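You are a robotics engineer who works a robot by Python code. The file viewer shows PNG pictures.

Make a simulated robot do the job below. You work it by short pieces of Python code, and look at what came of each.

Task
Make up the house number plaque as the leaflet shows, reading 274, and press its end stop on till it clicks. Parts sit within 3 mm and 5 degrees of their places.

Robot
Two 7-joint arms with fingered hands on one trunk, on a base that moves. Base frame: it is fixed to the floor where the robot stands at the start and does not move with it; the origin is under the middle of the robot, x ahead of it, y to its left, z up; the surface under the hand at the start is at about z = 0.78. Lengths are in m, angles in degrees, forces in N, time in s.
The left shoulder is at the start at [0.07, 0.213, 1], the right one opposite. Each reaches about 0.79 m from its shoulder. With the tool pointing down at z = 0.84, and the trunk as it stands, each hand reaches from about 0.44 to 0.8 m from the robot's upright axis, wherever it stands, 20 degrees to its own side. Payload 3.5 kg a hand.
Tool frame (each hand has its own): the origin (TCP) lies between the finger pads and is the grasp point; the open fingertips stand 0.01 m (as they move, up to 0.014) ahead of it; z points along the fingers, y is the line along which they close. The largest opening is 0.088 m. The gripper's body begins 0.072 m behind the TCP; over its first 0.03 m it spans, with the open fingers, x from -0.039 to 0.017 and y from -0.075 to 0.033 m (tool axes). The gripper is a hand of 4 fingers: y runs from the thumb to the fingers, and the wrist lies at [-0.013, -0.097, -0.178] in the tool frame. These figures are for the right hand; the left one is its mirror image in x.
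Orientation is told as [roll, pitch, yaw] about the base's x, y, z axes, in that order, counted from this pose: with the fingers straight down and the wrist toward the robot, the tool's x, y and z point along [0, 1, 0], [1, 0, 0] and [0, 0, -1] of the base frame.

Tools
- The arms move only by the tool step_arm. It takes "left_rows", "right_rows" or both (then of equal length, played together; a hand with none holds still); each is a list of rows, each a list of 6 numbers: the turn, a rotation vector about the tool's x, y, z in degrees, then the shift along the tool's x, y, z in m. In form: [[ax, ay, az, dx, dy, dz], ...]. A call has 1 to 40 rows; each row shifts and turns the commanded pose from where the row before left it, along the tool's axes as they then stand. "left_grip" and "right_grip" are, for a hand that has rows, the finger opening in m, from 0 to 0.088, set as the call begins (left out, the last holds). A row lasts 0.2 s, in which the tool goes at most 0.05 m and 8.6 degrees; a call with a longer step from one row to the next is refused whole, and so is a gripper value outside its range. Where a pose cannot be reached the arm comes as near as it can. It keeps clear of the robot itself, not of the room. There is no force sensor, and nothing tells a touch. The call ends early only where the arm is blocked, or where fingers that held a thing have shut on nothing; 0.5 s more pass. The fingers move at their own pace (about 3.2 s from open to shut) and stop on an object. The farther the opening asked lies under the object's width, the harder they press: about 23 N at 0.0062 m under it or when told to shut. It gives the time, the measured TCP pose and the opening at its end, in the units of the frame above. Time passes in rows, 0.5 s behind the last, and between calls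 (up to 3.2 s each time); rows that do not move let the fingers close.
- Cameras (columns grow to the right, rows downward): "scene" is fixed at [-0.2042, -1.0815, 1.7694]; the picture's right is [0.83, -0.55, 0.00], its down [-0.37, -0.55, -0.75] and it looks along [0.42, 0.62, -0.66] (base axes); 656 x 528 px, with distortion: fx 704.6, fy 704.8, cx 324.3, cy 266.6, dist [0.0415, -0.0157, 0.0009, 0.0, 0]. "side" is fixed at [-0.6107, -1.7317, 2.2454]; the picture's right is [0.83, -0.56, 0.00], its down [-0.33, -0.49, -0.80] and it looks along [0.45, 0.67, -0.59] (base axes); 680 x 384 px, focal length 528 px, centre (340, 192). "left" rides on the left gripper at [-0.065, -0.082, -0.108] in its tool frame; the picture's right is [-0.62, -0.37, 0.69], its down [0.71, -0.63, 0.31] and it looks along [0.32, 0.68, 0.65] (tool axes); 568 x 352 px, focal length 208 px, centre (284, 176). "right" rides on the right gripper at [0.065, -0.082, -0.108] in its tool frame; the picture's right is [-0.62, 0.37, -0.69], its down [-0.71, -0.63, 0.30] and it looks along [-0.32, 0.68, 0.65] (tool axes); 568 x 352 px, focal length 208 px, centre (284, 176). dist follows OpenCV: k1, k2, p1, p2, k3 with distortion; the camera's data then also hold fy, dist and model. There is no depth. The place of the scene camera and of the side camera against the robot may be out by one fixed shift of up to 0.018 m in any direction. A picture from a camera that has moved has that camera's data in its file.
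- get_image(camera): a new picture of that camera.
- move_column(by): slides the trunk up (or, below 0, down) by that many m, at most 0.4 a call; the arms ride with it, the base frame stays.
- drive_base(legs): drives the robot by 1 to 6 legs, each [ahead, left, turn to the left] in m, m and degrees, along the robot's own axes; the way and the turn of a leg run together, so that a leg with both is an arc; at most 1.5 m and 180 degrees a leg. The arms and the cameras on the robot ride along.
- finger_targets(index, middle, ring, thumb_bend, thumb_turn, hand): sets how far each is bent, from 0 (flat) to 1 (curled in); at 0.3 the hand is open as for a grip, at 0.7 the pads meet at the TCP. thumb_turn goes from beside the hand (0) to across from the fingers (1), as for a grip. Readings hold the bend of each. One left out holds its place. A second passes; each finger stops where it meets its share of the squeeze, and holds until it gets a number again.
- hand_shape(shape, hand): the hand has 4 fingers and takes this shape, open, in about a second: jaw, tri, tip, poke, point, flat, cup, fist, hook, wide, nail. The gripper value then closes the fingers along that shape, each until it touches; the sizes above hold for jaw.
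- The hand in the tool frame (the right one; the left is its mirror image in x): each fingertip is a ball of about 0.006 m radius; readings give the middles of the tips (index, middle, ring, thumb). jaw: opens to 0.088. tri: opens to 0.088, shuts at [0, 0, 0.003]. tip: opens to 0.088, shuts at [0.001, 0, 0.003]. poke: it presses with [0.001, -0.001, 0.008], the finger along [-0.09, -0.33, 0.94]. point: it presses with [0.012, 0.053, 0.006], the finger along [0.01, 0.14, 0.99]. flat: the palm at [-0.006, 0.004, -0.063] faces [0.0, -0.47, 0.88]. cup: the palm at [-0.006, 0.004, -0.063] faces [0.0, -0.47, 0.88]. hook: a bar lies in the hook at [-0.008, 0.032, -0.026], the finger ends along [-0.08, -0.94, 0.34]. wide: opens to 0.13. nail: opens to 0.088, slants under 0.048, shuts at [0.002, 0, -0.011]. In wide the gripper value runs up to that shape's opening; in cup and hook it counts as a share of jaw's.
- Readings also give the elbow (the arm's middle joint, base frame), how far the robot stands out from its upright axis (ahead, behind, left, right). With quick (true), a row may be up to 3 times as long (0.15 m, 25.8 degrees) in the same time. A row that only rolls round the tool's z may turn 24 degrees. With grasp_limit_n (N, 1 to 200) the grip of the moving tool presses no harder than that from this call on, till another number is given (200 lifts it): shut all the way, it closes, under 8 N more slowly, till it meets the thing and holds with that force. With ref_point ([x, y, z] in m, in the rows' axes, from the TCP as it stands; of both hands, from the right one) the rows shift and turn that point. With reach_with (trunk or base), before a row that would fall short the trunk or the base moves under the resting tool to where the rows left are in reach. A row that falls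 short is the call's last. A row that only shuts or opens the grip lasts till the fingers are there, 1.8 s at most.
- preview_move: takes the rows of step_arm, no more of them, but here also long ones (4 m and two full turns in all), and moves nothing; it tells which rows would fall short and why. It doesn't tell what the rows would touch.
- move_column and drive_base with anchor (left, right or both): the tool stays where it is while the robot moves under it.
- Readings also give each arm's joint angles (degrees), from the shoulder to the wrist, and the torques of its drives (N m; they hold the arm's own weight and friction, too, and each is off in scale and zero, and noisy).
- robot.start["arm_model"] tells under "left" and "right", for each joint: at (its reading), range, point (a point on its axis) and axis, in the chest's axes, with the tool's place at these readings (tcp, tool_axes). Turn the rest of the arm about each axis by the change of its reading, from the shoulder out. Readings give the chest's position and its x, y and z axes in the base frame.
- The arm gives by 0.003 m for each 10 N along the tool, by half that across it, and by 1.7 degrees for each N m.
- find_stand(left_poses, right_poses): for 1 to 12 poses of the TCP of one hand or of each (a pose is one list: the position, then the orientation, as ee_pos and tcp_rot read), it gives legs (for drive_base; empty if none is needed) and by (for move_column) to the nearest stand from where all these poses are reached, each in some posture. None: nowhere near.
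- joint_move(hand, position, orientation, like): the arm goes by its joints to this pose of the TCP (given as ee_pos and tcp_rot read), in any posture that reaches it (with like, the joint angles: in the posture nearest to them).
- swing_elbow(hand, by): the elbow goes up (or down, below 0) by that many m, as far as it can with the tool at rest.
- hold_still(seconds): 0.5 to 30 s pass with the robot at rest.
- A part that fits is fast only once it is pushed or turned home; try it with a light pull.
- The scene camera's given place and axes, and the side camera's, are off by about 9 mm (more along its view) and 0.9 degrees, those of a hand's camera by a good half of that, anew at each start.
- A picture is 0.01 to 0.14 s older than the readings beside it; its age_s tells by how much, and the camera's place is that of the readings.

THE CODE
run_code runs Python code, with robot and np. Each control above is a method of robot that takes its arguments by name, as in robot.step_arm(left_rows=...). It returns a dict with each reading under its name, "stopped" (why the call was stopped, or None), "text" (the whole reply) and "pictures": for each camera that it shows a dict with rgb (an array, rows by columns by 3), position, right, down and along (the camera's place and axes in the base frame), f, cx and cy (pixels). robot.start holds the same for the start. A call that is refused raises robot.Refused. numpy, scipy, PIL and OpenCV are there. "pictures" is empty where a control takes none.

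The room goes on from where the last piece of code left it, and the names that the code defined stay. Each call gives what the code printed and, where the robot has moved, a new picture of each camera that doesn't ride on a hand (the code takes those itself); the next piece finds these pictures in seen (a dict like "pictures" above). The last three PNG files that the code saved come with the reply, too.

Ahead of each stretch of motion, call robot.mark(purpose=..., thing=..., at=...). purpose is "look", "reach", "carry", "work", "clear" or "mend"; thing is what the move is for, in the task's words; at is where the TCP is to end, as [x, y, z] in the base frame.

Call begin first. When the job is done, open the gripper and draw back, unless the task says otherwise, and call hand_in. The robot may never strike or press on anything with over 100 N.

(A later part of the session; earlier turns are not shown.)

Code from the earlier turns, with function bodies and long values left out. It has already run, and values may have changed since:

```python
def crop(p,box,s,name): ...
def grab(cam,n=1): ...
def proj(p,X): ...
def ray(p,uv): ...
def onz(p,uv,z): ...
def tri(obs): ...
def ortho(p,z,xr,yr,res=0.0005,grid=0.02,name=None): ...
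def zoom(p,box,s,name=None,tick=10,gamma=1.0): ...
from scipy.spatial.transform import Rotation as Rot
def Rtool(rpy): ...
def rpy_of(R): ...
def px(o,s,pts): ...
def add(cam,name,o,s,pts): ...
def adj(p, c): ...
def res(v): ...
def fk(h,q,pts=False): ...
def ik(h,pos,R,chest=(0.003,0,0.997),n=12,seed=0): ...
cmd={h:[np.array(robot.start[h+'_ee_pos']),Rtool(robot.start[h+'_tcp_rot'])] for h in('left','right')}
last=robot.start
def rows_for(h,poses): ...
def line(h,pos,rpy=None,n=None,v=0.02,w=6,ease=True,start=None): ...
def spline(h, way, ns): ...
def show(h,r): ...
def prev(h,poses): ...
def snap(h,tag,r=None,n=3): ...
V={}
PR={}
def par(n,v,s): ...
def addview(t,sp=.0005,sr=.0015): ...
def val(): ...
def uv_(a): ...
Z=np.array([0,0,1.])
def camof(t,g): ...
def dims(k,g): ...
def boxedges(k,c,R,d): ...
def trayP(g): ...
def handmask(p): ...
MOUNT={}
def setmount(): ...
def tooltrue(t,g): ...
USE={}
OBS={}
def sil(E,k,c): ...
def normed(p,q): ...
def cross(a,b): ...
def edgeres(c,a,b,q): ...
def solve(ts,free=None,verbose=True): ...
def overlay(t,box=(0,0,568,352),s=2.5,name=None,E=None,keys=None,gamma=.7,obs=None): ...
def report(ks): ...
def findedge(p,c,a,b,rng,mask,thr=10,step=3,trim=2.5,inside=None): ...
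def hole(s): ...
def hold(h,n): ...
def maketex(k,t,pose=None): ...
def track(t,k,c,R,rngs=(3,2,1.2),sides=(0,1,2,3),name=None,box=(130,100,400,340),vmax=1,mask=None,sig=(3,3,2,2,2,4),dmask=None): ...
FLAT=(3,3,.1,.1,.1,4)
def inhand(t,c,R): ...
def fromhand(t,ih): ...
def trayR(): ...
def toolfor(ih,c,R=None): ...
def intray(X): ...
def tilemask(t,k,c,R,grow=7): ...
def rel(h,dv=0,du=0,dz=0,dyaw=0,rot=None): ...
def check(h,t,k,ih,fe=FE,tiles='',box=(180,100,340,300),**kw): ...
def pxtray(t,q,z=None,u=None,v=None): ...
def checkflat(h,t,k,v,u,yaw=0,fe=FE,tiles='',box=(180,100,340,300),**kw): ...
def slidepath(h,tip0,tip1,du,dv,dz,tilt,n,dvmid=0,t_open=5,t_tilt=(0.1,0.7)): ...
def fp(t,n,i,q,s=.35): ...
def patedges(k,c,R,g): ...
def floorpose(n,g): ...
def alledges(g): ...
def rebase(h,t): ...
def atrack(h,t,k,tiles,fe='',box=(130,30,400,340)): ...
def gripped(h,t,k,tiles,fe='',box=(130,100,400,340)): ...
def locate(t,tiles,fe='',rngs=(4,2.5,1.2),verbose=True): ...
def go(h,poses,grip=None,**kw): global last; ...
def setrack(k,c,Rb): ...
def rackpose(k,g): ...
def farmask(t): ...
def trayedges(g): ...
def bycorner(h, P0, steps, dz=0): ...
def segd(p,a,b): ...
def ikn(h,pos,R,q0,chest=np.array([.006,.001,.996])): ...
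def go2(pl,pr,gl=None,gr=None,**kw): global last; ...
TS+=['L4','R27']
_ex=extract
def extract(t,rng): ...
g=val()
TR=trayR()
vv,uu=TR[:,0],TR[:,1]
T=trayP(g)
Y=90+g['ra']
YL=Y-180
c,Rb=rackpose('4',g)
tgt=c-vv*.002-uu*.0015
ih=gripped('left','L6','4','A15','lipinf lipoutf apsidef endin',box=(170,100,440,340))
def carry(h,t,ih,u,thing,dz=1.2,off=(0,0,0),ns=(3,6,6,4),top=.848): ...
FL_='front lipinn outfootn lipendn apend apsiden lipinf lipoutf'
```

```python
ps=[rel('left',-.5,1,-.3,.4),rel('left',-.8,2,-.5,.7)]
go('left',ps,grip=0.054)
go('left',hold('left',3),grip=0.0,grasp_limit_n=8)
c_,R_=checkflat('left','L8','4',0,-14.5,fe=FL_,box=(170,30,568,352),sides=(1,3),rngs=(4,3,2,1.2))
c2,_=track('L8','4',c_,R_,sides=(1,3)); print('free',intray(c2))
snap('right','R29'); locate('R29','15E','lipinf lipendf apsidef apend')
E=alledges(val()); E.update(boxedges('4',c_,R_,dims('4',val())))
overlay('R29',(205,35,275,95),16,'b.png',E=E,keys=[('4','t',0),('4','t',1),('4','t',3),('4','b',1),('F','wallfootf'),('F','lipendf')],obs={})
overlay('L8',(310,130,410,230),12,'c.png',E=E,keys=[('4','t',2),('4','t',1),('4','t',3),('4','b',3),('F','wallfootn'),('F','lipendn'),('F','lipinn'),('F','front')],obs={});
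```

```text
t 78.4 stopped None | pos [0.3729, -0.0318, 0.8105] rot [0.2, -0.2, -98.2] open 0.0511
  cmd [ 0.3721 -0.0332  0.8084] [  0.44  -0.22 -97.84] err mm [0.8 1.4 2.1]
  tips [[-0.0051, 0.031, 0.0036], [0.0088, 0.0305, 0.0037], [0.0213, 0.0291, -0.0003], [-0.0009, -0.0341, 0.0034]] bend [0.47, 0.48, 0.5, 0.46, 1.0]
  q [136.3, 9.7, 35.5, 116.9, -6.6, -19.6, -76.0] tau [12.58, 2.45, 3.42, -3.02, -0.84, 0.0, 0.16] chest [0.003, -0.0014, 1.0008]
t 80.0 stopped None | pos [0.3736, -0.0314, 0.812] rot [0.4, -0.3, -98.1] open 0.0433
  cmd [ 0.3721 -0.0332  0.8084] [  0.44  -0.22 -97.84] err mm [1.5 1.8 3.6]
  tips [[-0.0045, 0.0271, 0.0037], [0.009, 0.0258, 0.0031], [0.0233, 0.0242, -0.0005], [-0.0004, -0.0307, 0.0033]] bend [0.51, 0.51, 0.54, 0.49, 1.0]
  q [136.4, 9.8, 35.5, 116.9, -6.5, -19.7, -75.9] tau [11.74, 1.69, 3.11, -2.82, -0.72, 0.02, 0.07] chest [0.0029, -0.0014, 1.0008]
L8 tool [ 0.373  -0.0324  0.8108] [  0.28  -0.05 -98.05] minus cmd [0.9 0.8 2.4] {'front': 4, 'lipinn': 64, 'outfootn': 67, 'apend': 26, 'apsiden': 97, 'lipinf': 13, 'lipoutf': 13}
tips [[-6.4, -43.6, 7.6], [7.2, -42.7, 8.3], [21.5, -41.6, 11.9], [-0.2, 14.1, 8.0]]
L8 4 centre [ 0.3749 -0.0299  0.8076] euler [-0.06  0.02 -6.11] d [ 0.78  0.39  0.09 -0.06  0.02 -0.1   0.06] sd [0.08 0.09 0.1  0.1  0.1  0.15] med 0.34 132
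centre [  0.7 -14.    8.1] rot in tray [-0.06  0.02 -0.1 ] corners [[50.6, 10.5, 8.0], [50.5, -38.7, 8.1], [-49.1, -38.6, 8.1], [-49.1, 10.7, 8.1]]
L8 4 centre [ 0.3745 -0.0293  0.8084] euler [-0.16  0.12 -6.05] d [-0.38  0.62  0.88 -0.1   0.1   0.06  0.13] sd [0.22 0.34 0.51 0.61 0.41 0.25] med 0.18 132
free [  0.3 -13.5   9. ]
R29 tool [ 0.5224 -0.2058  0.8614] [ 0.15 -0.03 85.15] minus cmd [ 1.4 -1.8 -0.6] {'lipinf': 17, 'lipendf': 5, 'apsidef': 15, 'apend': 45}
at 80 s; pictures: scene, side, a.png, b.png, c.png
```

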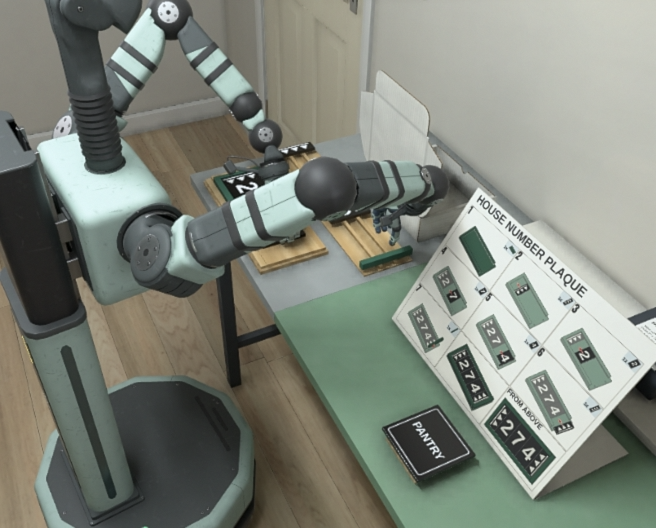

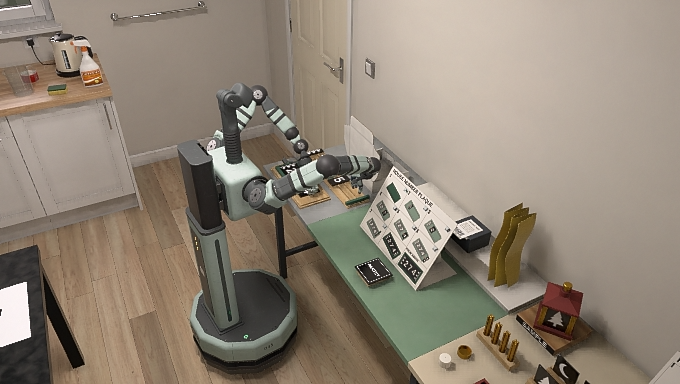

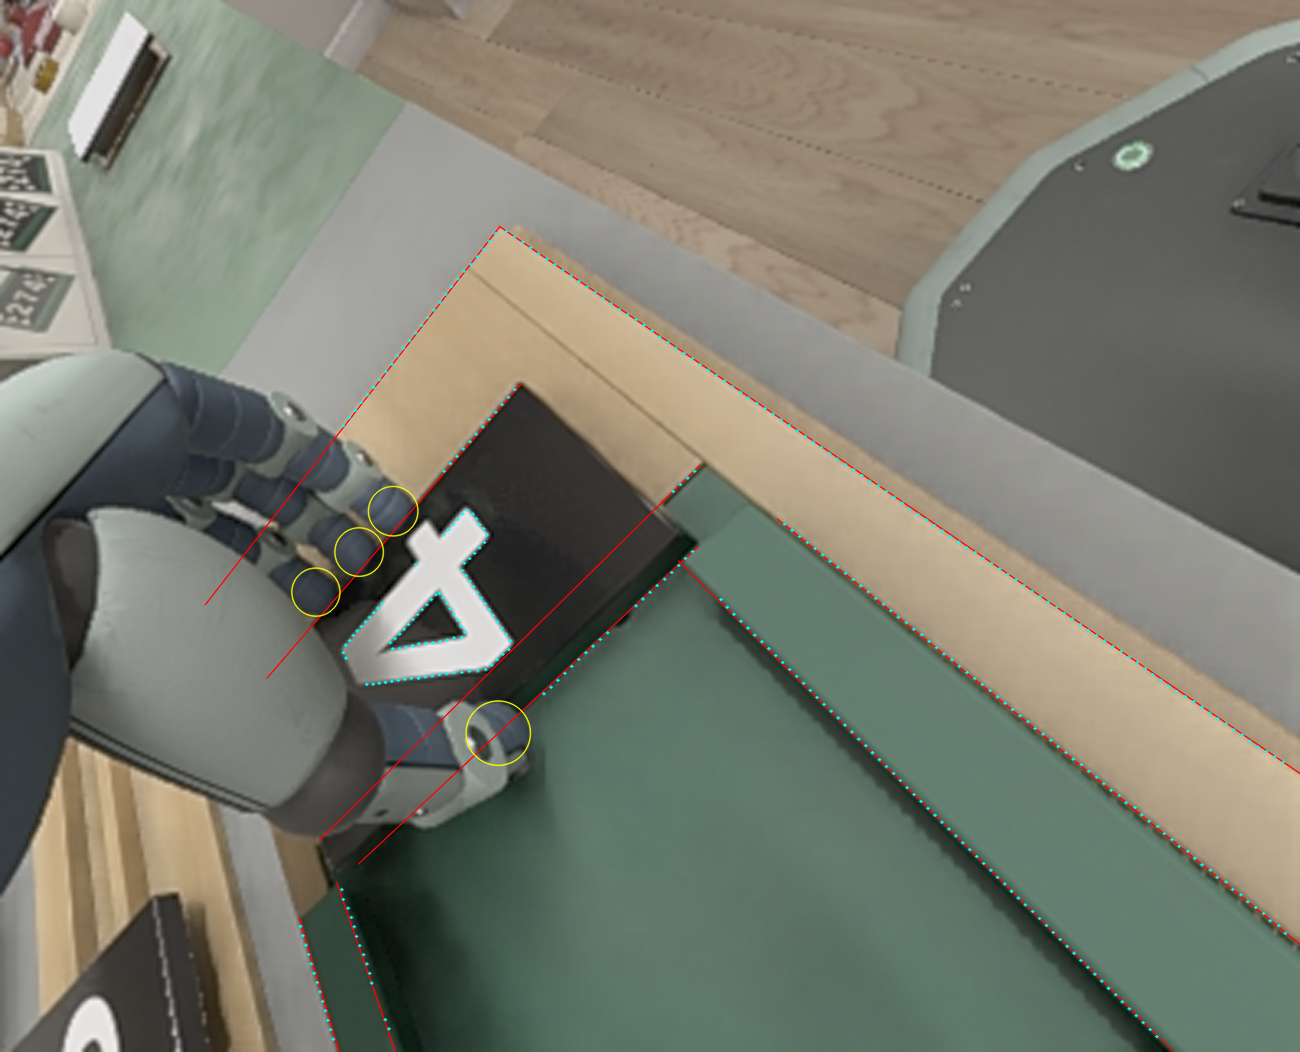

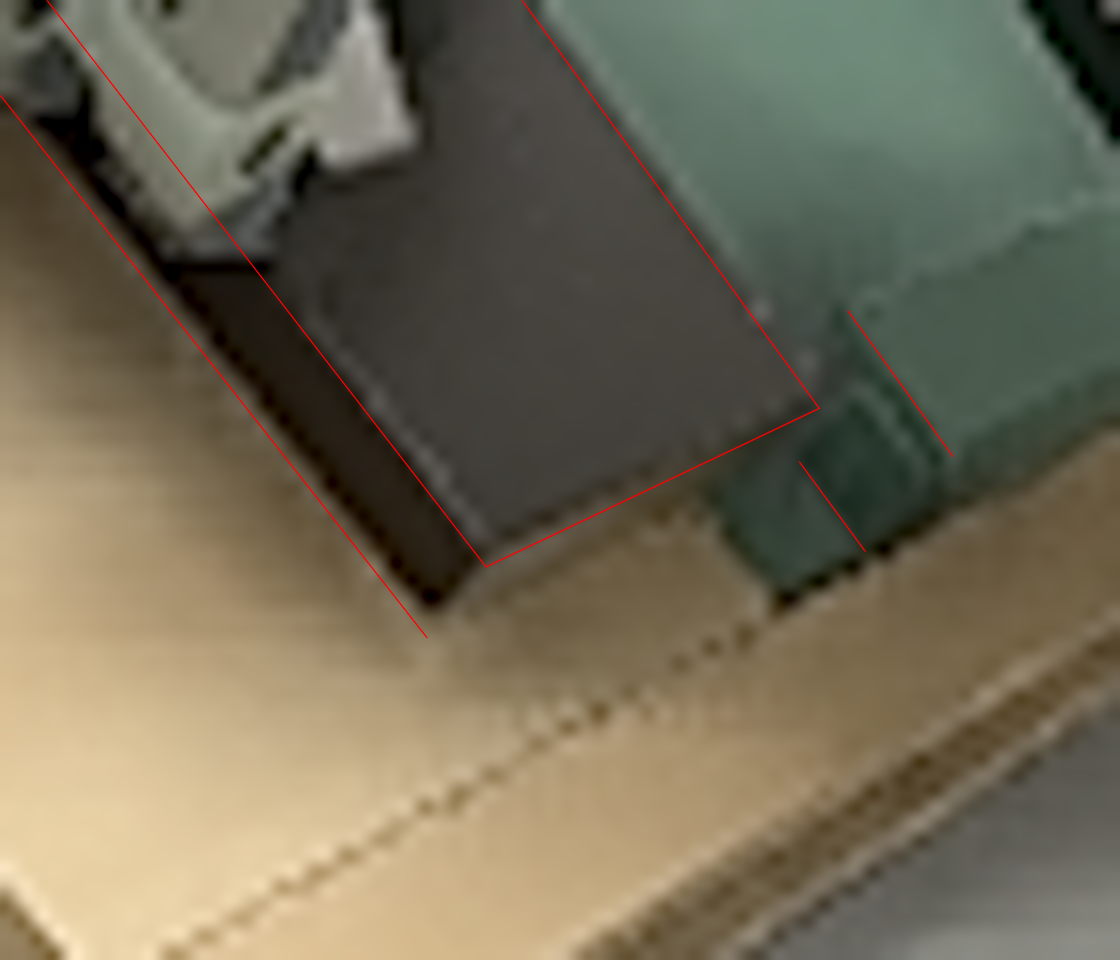

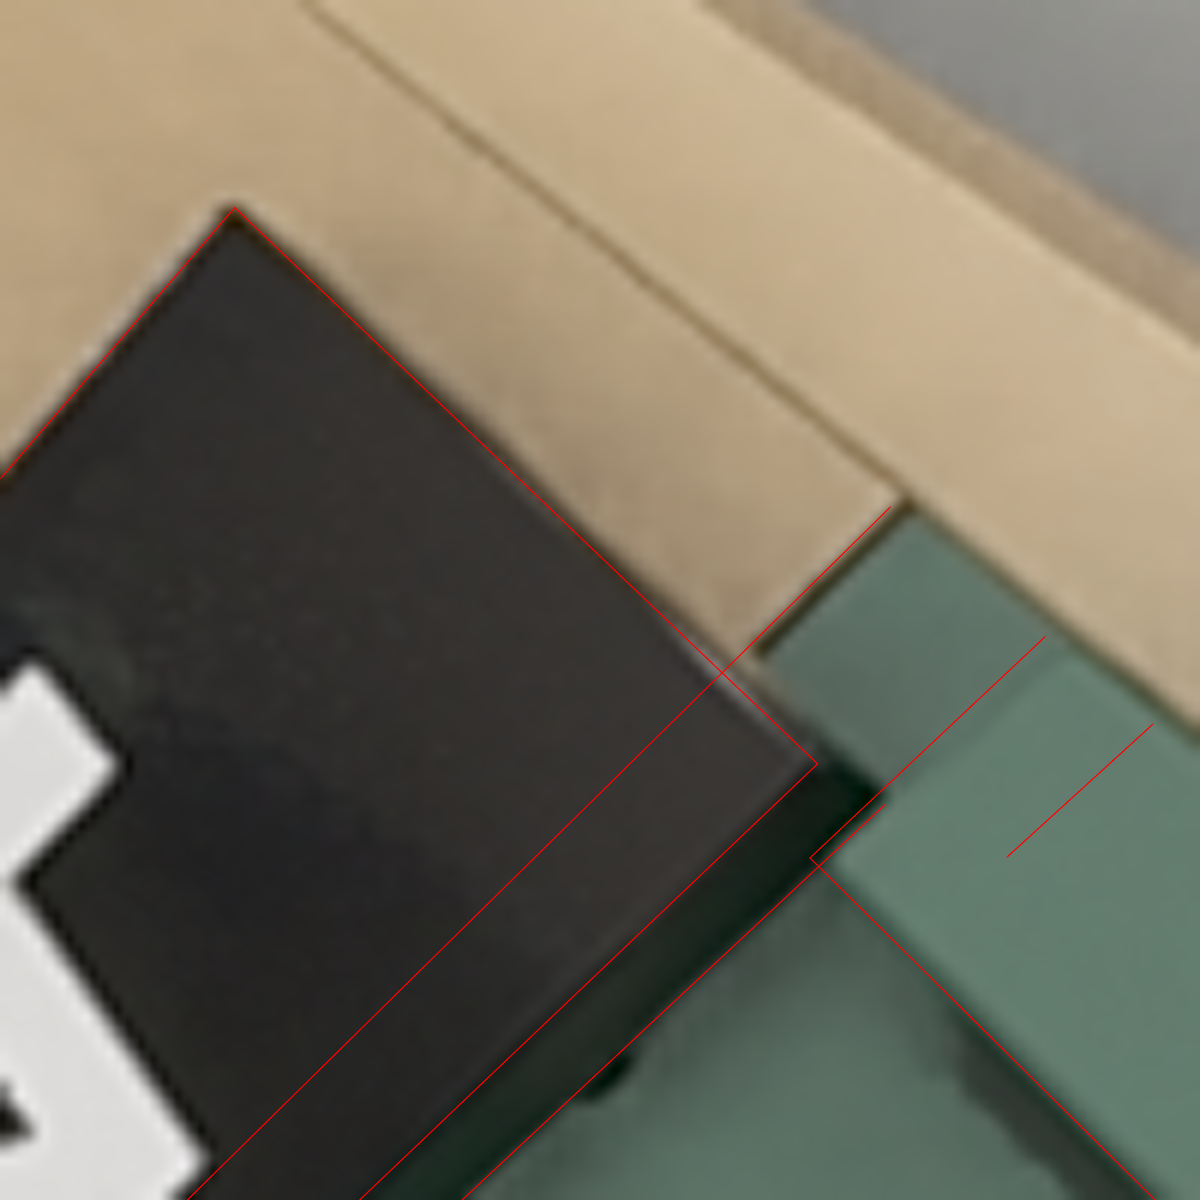

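```python
st=[(-49.3,14,-1.2),(-49.4,17.8,-2.4),(-50.3,19.5,-2.4),(-50.3,22,-1.5),(-50,26,-.5),(-50,30,0)]
ps=bycorner('left',T(.0107,-.0493,.008),[(v+49.3,u-10.7,y+.1) for v,u,y in st],dz=0)
robot.mark(purpose='work',thing='tile 4',at=ps[-1][0].tolist())
go('left',ps)
c_,R_=checkflat('left','L9','4',0,5,fe=FL_,box=(170,30,568,352),sides=(1,3),rngs=(4,3,2,1.2))
snap('right','R30'); zoom(V['R30'],(170,0,300,100),9,'b.png',gamma=.7);
```

```text
t 81.6 stopped None | pos [0.3743, -0.0126, 0.8113] rot [0.1, -0.2, -97.9] open 0.0433
  cmd [ 0.3735 -0.0138  0.8084] [  0.44  -0.22 -97.74] err mm [0.8 1.2 2.9]
  tips [[-0.0045, 0.0271, 0.0037], [0.0092, 0.0274, 0.003], [0.0233, 0.0242, -0.0005], [-0.0004, -0.0307, 0.0033]] bend [0.51, 0.51, 0.54, 0.49, 1.0]
  q [137.3, 12.3, 33.2, 118.3, -7.0, -20.8, -78.0] tau [12.27, 1.68, 2.04, -2.23, -0.32, 0.17, 0.06] chest [0.0028, -0.0015, 1.0008]
L9 tool [ 0.3739 -0.0135  0.8109] [  0.01  -0.2  -97.85] minus cmd [0.3 0.3 2.5] {'front': 4, 'lipinn': 65, 'outfootn': 78, 'apend': 26, 'apsiden': 102, 'lipinf': 14, 'lipoutf': 19}
tips [[-7.4, -24.8, 7.8], [6.3, -25.5, 8.5], [20.5, -22.8, 12.0], [-1.4, 32.9, 8.0]]
L9 4 centre [ 0.3759 -0.0113  0.8076] euler [-0.08  0.01 -6.41] d [-0.31 -0.35  0.11 -0.08  0.01 -0.4   0.03] sd [0.08 0.09 0.1  0.1  0.1  0.17] med 0.43 138
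centre [-0.3  4.6  8.1] rot in tray [-0.08  0.01 -0.4 ] corners [[49.7, 28.9, 8.1], [49.4, -20.4, 8.1], [-50.3, -19.7, 8.2], [-49.9, 29.6, 8.1]]
at 82 s; pictures: scene, side, a.png, b.png
```

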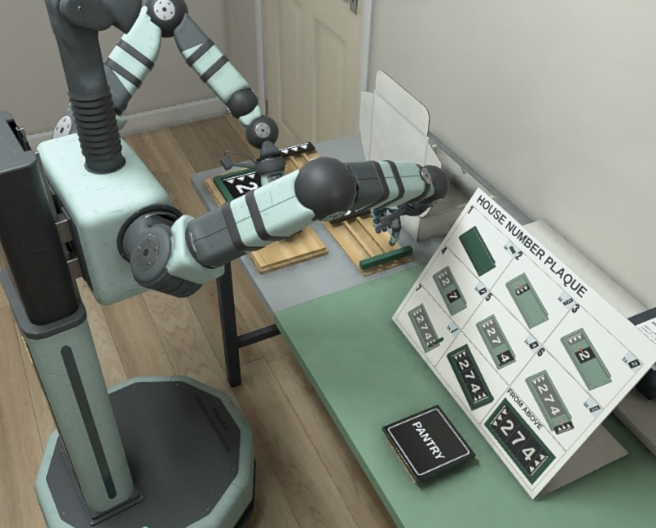

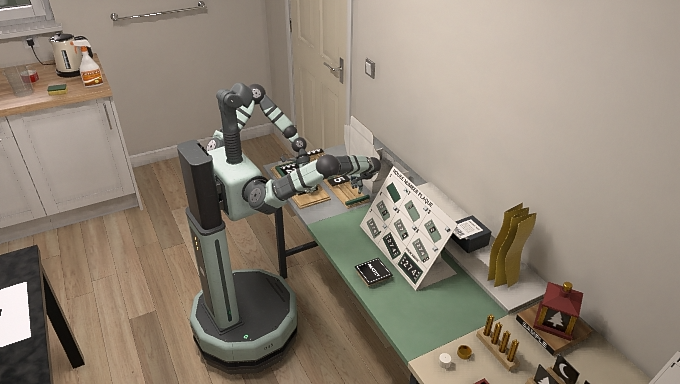

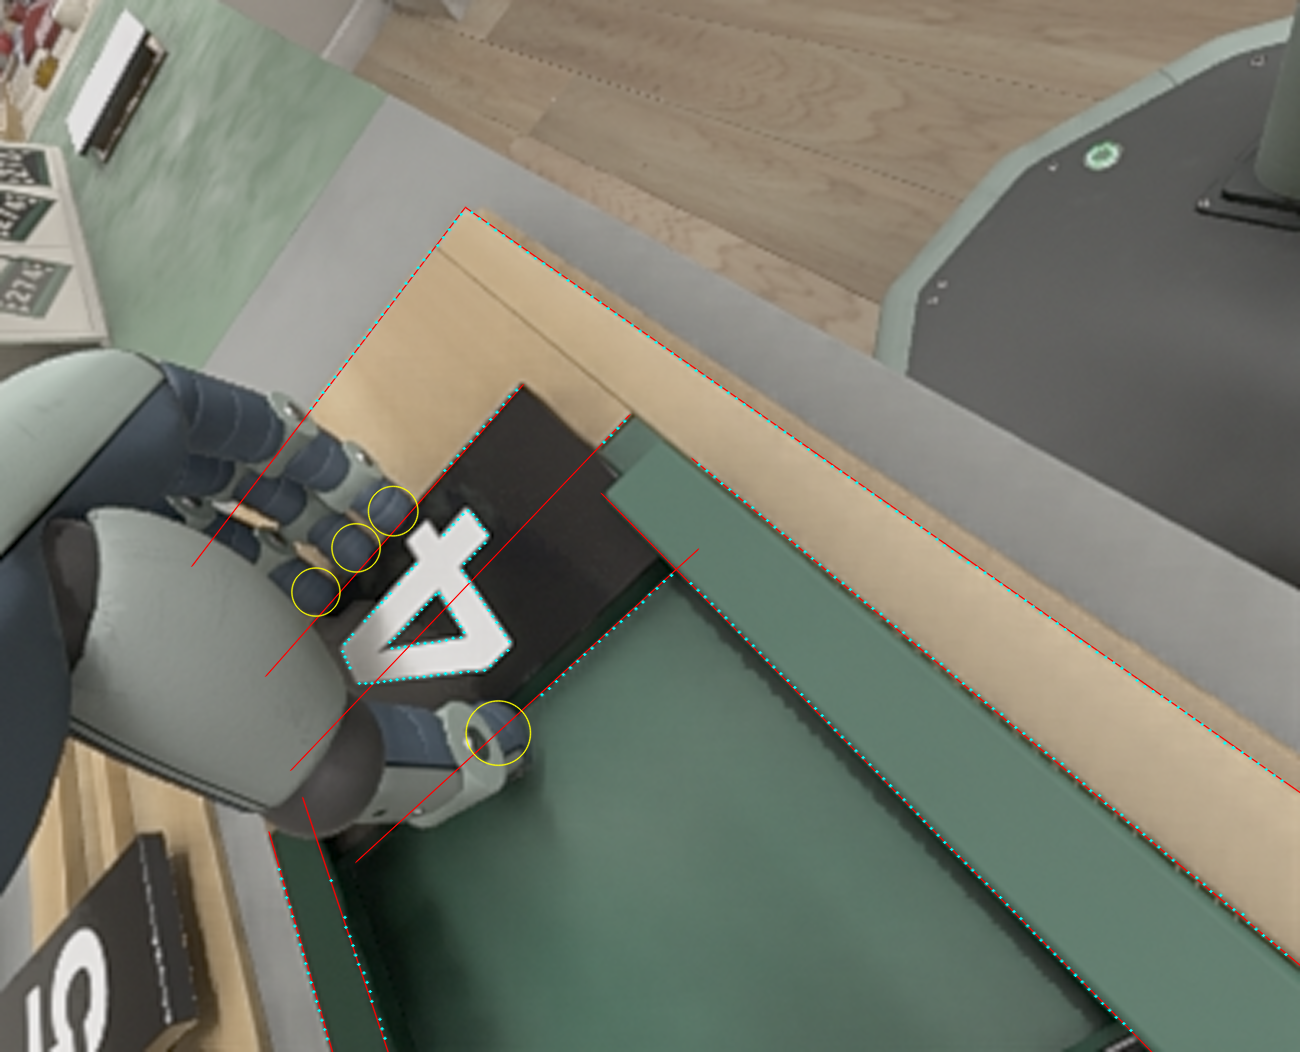

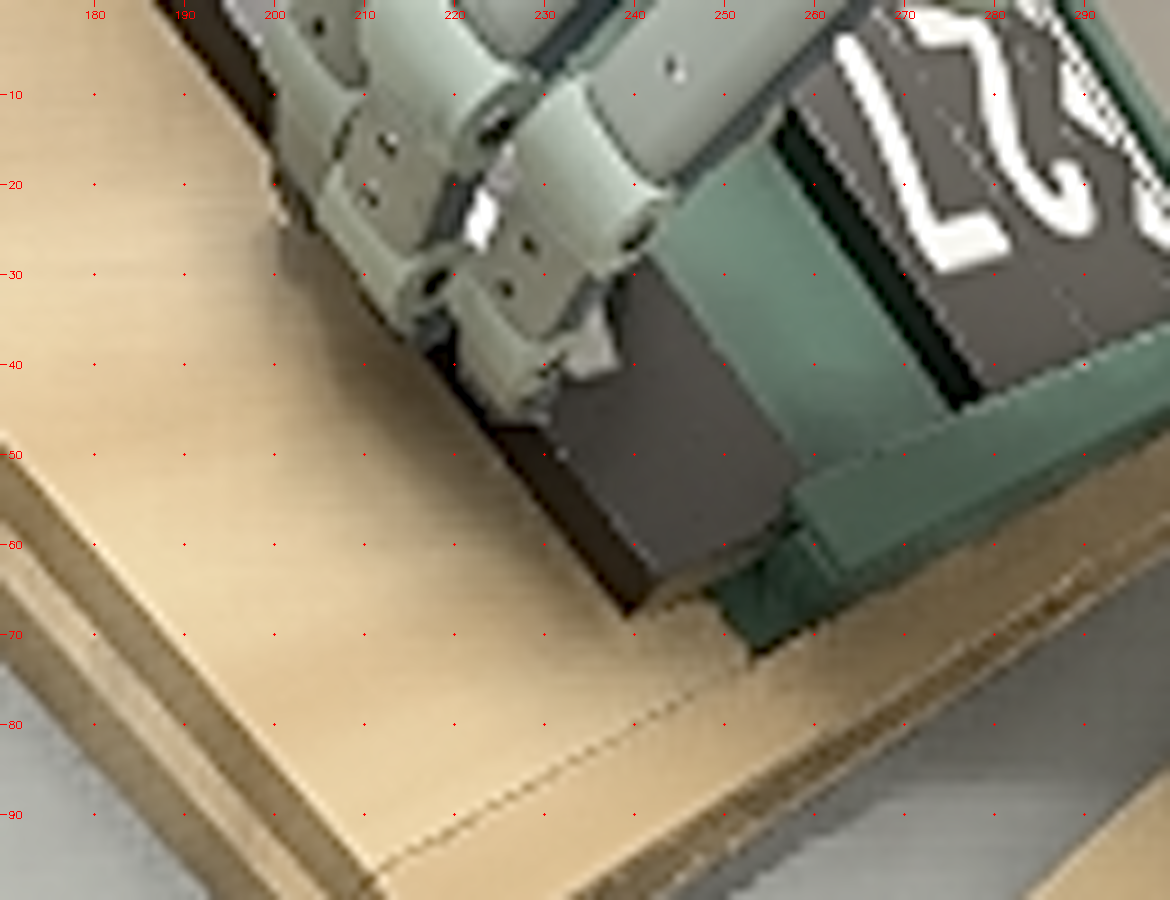

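```python
path=slidepath('left',np.array([.002,.0272,.003]),np.array([.002,.0355,.003]),68.7,0,.6,11,11,t_open=5,t_tilt=(.1,.5))
robot.mark(purpose='work',thing='tile 4',at=path[-1][0].tolist())
go('left',path,grip=0.06)
c_,R_=checkflat('left','L10','4',0,72,fe='front outfootn apend apsiden lipinn lipoutf',box=(170,30,568,352),sides=(1,),rngs=(4,3,2,1.2))
for k,u in(('7',.1225),('2',.173)):
    c2,_=track('L10',k,T(u,0,.008),trayR(),sig=FLAT,sides=()); print(intray(c2))
```

```text
t 84.9 stopped None | pos [0.3824, 0.0613, 0.8152] rot [0.0, 10.6, -97.9] open 0.0595
  cmd [0.3817 0.0615 0.8157] [  0.1   10.77 -97.78] err mm [ 0.7 -0.2 -0.5]
  tips [[-0.0044, 0.0371, 0.0026], [0.0096, 0.0366, 0.003], [0.0234, 0.0363, -0.0002], [0.0001, -0.037, 0.0033]] bend [0.43, 0.42, 0.43, 0.42, 0.99]
  q [145.1, 13.9, 26.7, 120.5, -0.7, -27.9, -82.7] tau [12.23, 1.09, 1.5, -2.47, -0.11, 0.0, 0.01] chest [0.0029, -0.0007, 0.9983]
L10 tool [0.3823 0.0611 0.8144] [ -0.12  10.45 -97.92] minus cmd [ 0.6 -0.4 -1.3] {'front': 20, 'outfootn': 109, 'apend': 31, 'apsiden': 123, 'lipinn': 80, 'lipoutf': 20}
tips [[-7.1, 41.4, 5.6], [6.9, 41.5, 5.3], [20.7, 40.8, 8.5], [-0.1, 114.2, 18.4]]
L10 4 centre [0.3825 0.0563 0.8074] euler [ 0.01  0.02 -6.56] d [-0.73  0.62 -0.04  0.01  0.02 -0.55  0.23] sd [0.08 0.08 0.1  0.1  0.1  0.2 ] med 0.29 124
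centre [-0.8 72.5  8. ] rot in tray [ 0.01  0.02 -0.55] corners [[49.3, 96.7, 7.9], [48.8, 47.4, 7.9], [-50.9, 48.4, 8.0], [-50.4, 97.7, 8.0]]
L10 7 centre [0.3873 0.1056 0.8075] euler [-0.    0.02 -5.5 ] d [-1.17 -0.34 -0.02 -0.    0.02  0.51  0.05] sd [0.11 0.08 0.1  0.1  0.1  0.26] med 0.36 55
[ -1.1 122.    8. ]
L10 2 centre [0.3937 0.1548 0.8075] euler [ 0.    0.01 -6.24] d [-0.06 -1.33 -0.02  0.    0.01 -0.23  0.12] sd [0.07 0.08 0.1  0.1  0.1  0.22] med 0.18 46
[  0.1 171.7   8. ]
at 85 s; pictures: scene, side, a.png
```

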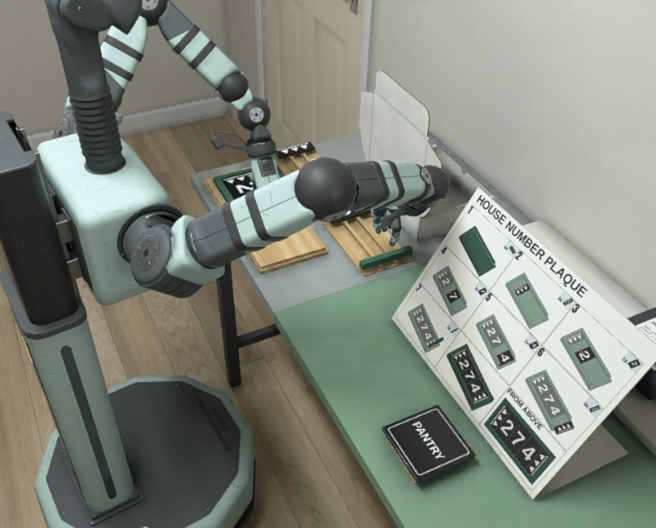

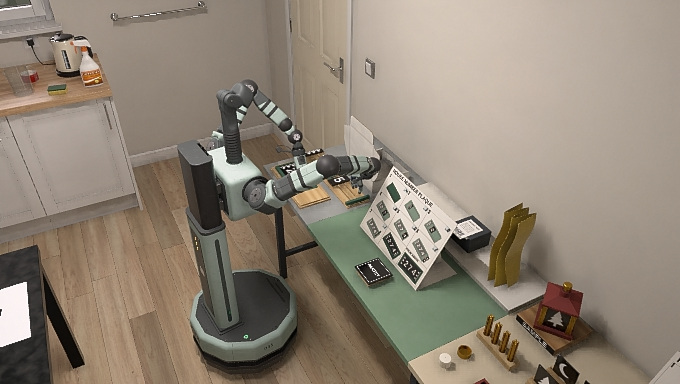

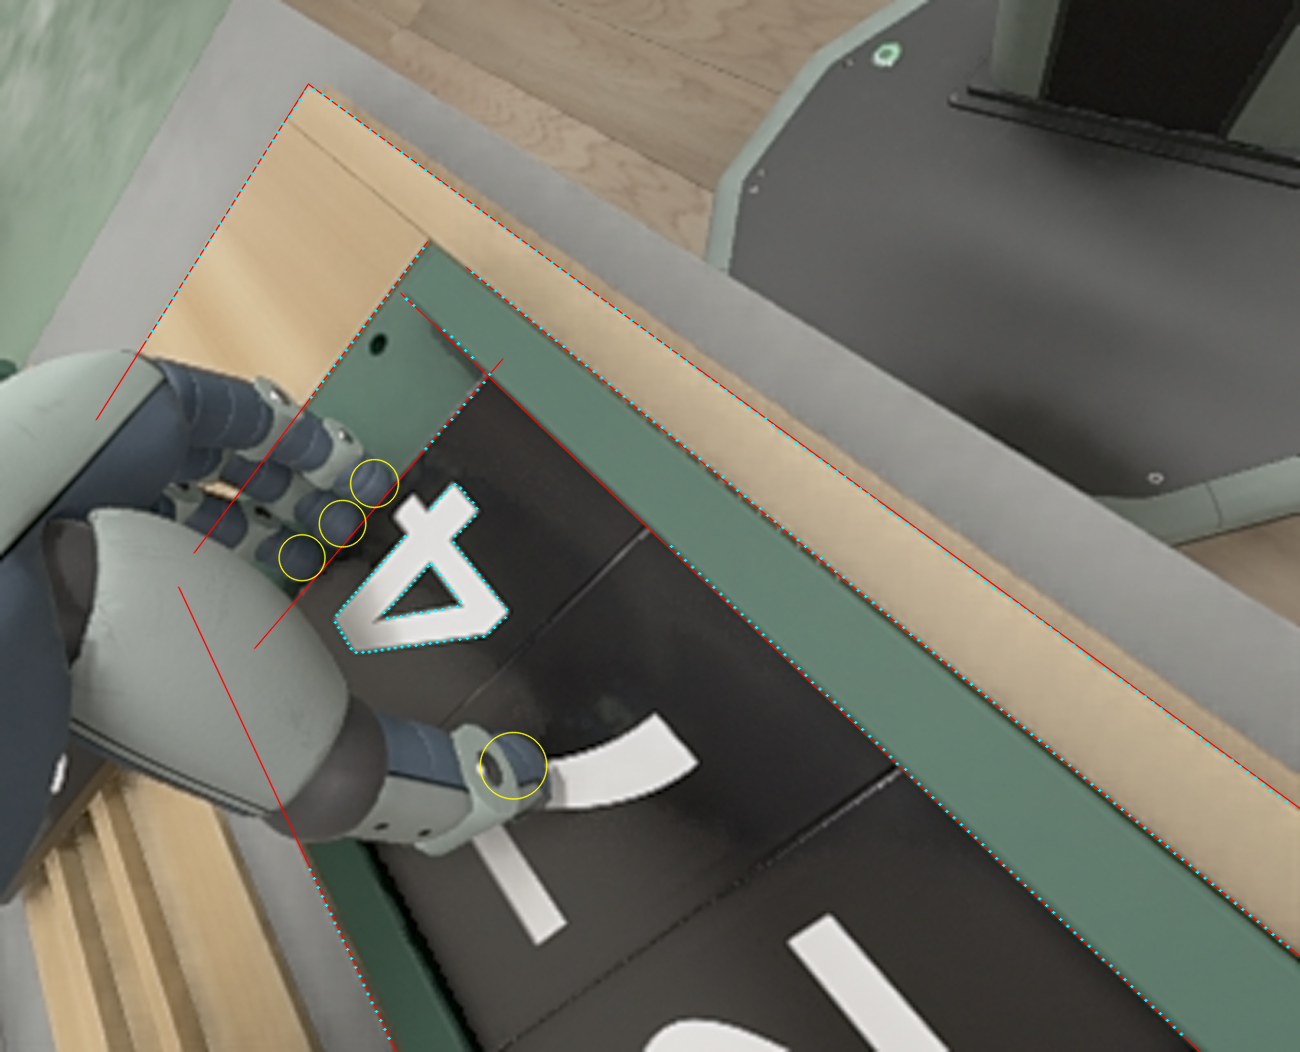

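```python
g=val(); print('flap',tri([(camof('S0',g),(361,92)),(camof('R1',g),(351,42))]))
rebase('left','L10'); p_=cmd['left'][0]; a=p_-uu*.006+Z*.02
c,Rb=rackpose('A',g); YA=Y-1.3; tgt=c+vv*.0015+uu*.001; tgt[2]=g['zt']+.017
pathA=spline('left',[[*a,0,9.5,-96],[.47,.17,.875,0,2,-25],[tgt[0]-.008,tgt[1]-.004,.852,0,0,YA-14],[*tgt,0,0,YA]],[3,12,14,5])
prev('left',pathA)
sv=cmd['left']; back=[(tgt-Z*.018,Rtool([0,0,YA]))]; cmd['left']=list(back[0])
back+=spline('left',[[*tgt,0,0,YA],[.535,.2,.862,0,0,25],[.43,.05,.862,0,0,-60],[.378,-.03,.83,0,0,-96],[.373,-.027,.81,0,0,-98]],[3,10,12,7,4]); cmd['left']=sv
prev('left',pathA[2::3]+pathA[-1:]+back[::2])
```

```text
flap (array([0.68175776, 0.10889284, 1.00364403]), [array([-3.1, -1.3]), array([0.9, 5.4])])
max step 7.7 0.016 34
every row is in reach
left fingertips at the last pose, as now bent (base frame): [[0.588, 0.289, 0.821], [0.574, 0.291, 0.821], [0.56, 0.291, 0.824], [0.573, 0.216, 0.821]]
max step 22.9 0.049 31
every row is in reach
left fingertips at the last pose, as now bent (base frame): [[0.363, -0.061, 0.809], [0.377, -0.063, 0.809], [0.391, -0.064, 0.812], [0.379, 0.012, 0.809]]
at 85 s; pictures: scene, side
```

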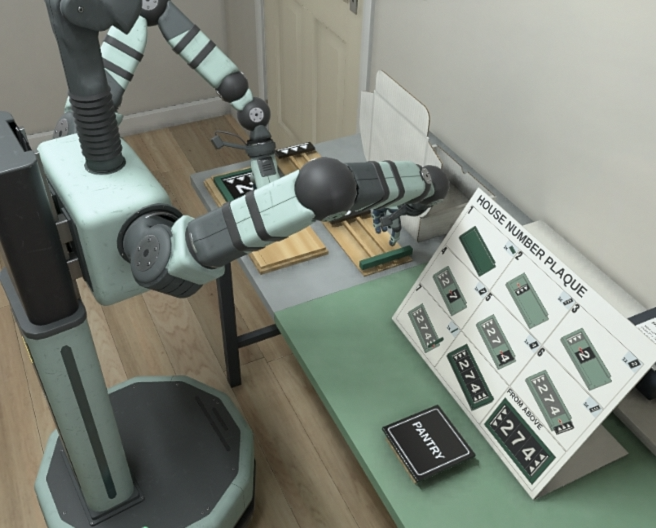

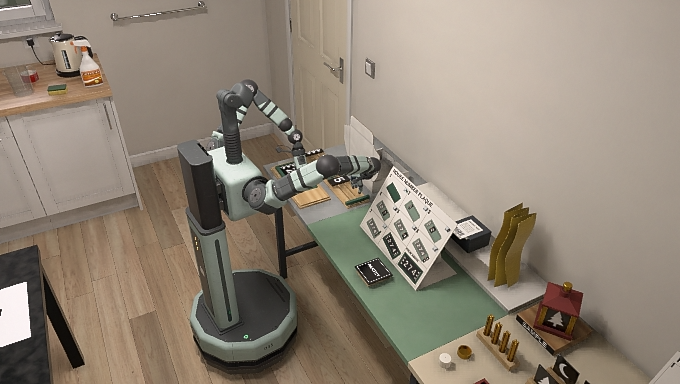

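```python
robot.mark(purpose='reach',thing='second border tile',at=[tgt[0],tgt[1],g['zt']])
go('left',pathA,grip=0.043)
atrack('left','L11','A','A1','',box=(170,30,500,350))
```

```text
t 92.2 stopped None | pos [0.5776, 0.2543, 0.8246] rot [0.4, -0.6, 82.6] open 0.0423
  cmd [0.5771 0.2511 0.8208] [ 0.    0.   82.62] err mm [0.5 3.2 3.8]
  tips [[-0.0051, 0.027, 0.0032], [0.0081, 0.0273, 0.0041], [0.0227, 0.028, 0.0], [0.0003, -0.0273, 0.0026]] bend [0.5, 0.5, 0.5, 0.51, 1.0]
  q [124.7, -7.1, 14.9, 72.0, 63.1, -36.8, 49.9] tau [16.3, 1.81, 0.08, -3.98, 0.49, 0.37, 0.12] chest [0.0034, -0.0005, 0.9984]
L11 tool [0.5802 0.2557 0.8252] [ 0.21 -0.66 82.48] minus cmd [3.1 4.6 4.3] {}
tool in tile frame [ 4.1  5.9 21.3] tips [[9.9, 32.8, 18.4], [-3.3, 33.5, 17.6], [-17.9, 34.5, 21.7], [3.1, -21.3, 18.4]]
at 92 s; pictures: scene, side, a.png
```

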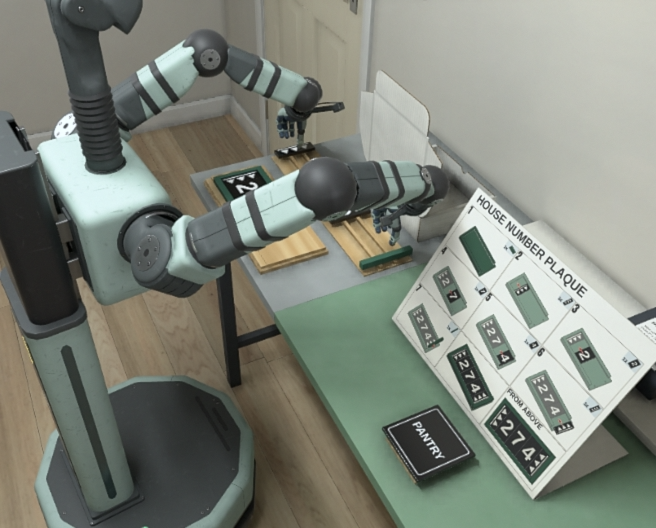

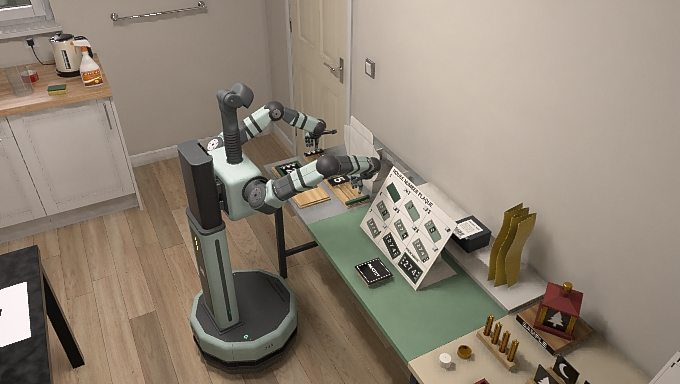

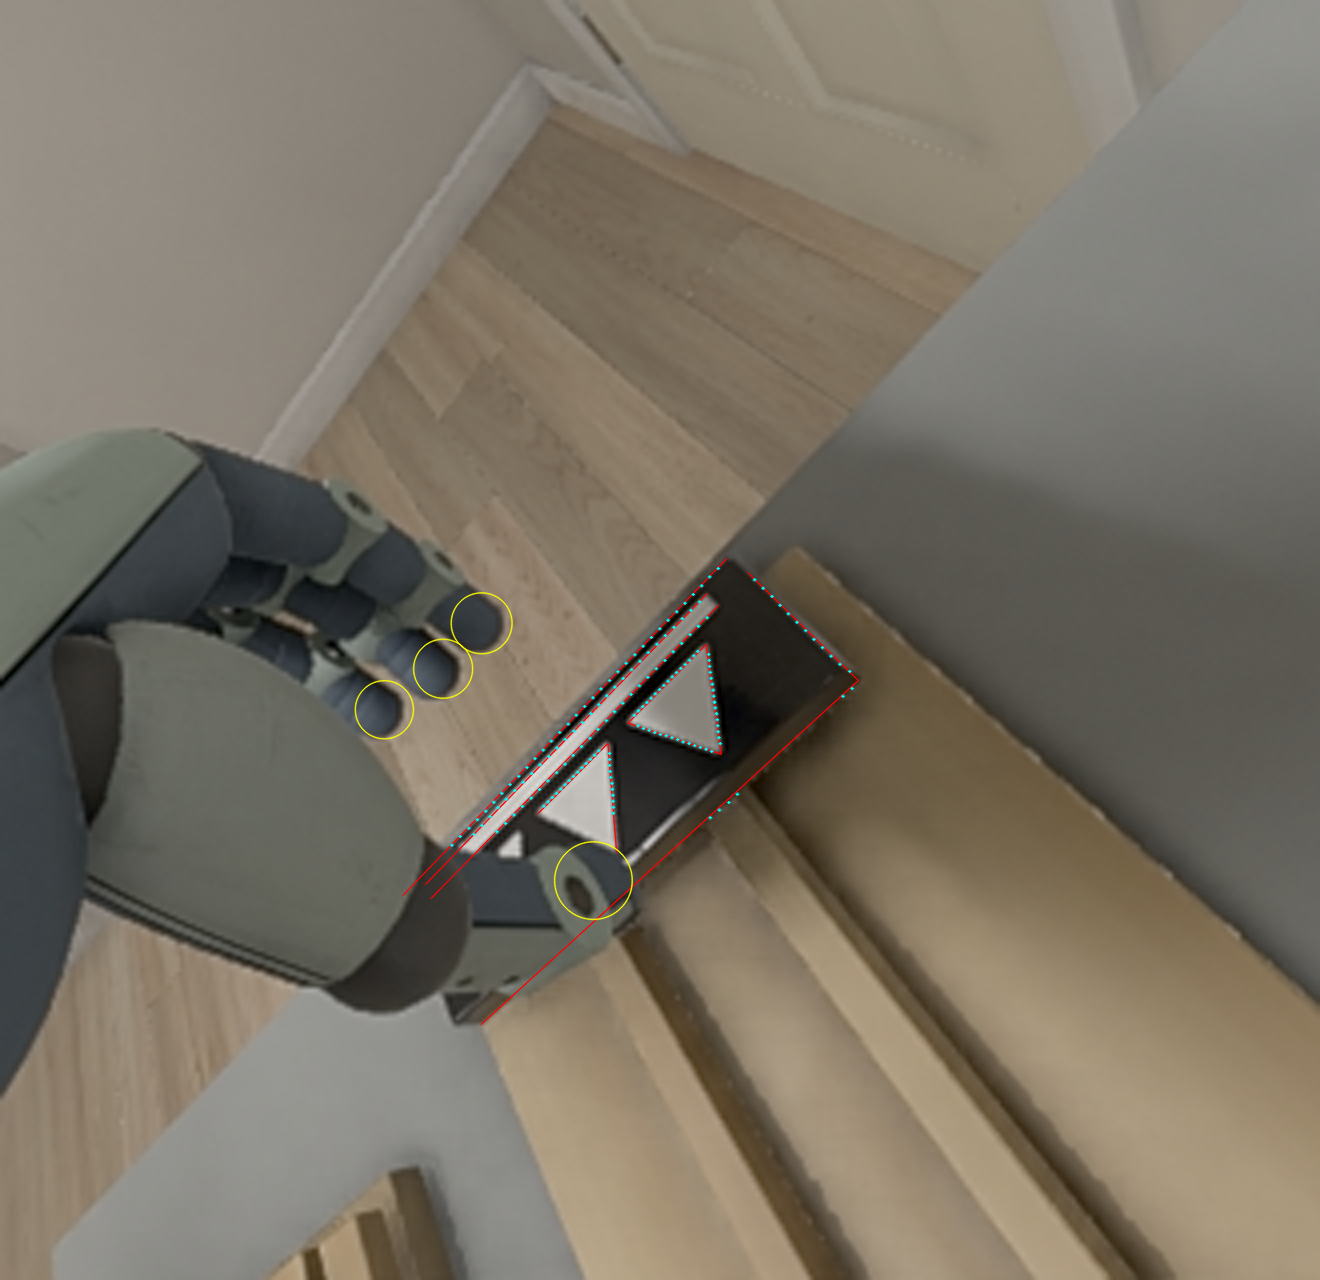

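```python
rebase('left','L11'); p0,R=tooltrue('L11',val()); cmd['left']=[p0,Rot.from_matrix([R,V['L11']['Rt']]).mean().as_matrix()]
tgt=c+vv*.0015+uu*.001; tgt[2]=g['zt']+.0003
go('left',spline('left',[[tgt[0],tgt[1]+.0005,.814,0,0,YA],[*tgt,0,0,YA]],[3,3]))
atrack('left','L12','A','A','',box=(170,30,500,350))
```

```text
t 93.7 stopped None | pos [0.5761, 0.2485, 0.8038] rot [0.0, 0.2, 82.5] open 0.0423
  cmd [0.5771 0.2511 0.8041] [ 0.    0.   82.62] err mm [-1.  -2.6 -0.3]
  tips [[-0.0051, 0.027, 0.0032], [0.0081, 0.0273, 0.0041], [0.0227, 0.028, 0.0], [0.0003, -0.0273, 0.0026]] bend [0.5, 0.5, 0.5, 0.51, 1.0]
  q [123.1, -6.2, 16.6, 73.6, 62.2, -34.2, 53.0] tau [16.16, 0.8, -0.5, -4.58, 0.55, 0.35, 0.12] chest [0.0043, -0.0027, 0.9989]
L12 tool [0.5742 0.2468 0.804 ] [-0.02  0.25 82.59] minus cmd [-2.9 -4.3 -0.2] {}
tool in tile frame [-1.  -3.6  0.1] tips [[4.8, 23.3, -3.2], [-8.4, 23.9, -4.1], [-23.0, 25.0, -0.0], [-1.9, -30.9, -2.4]]
at 94 s; pictures: scene, side, a.png
```

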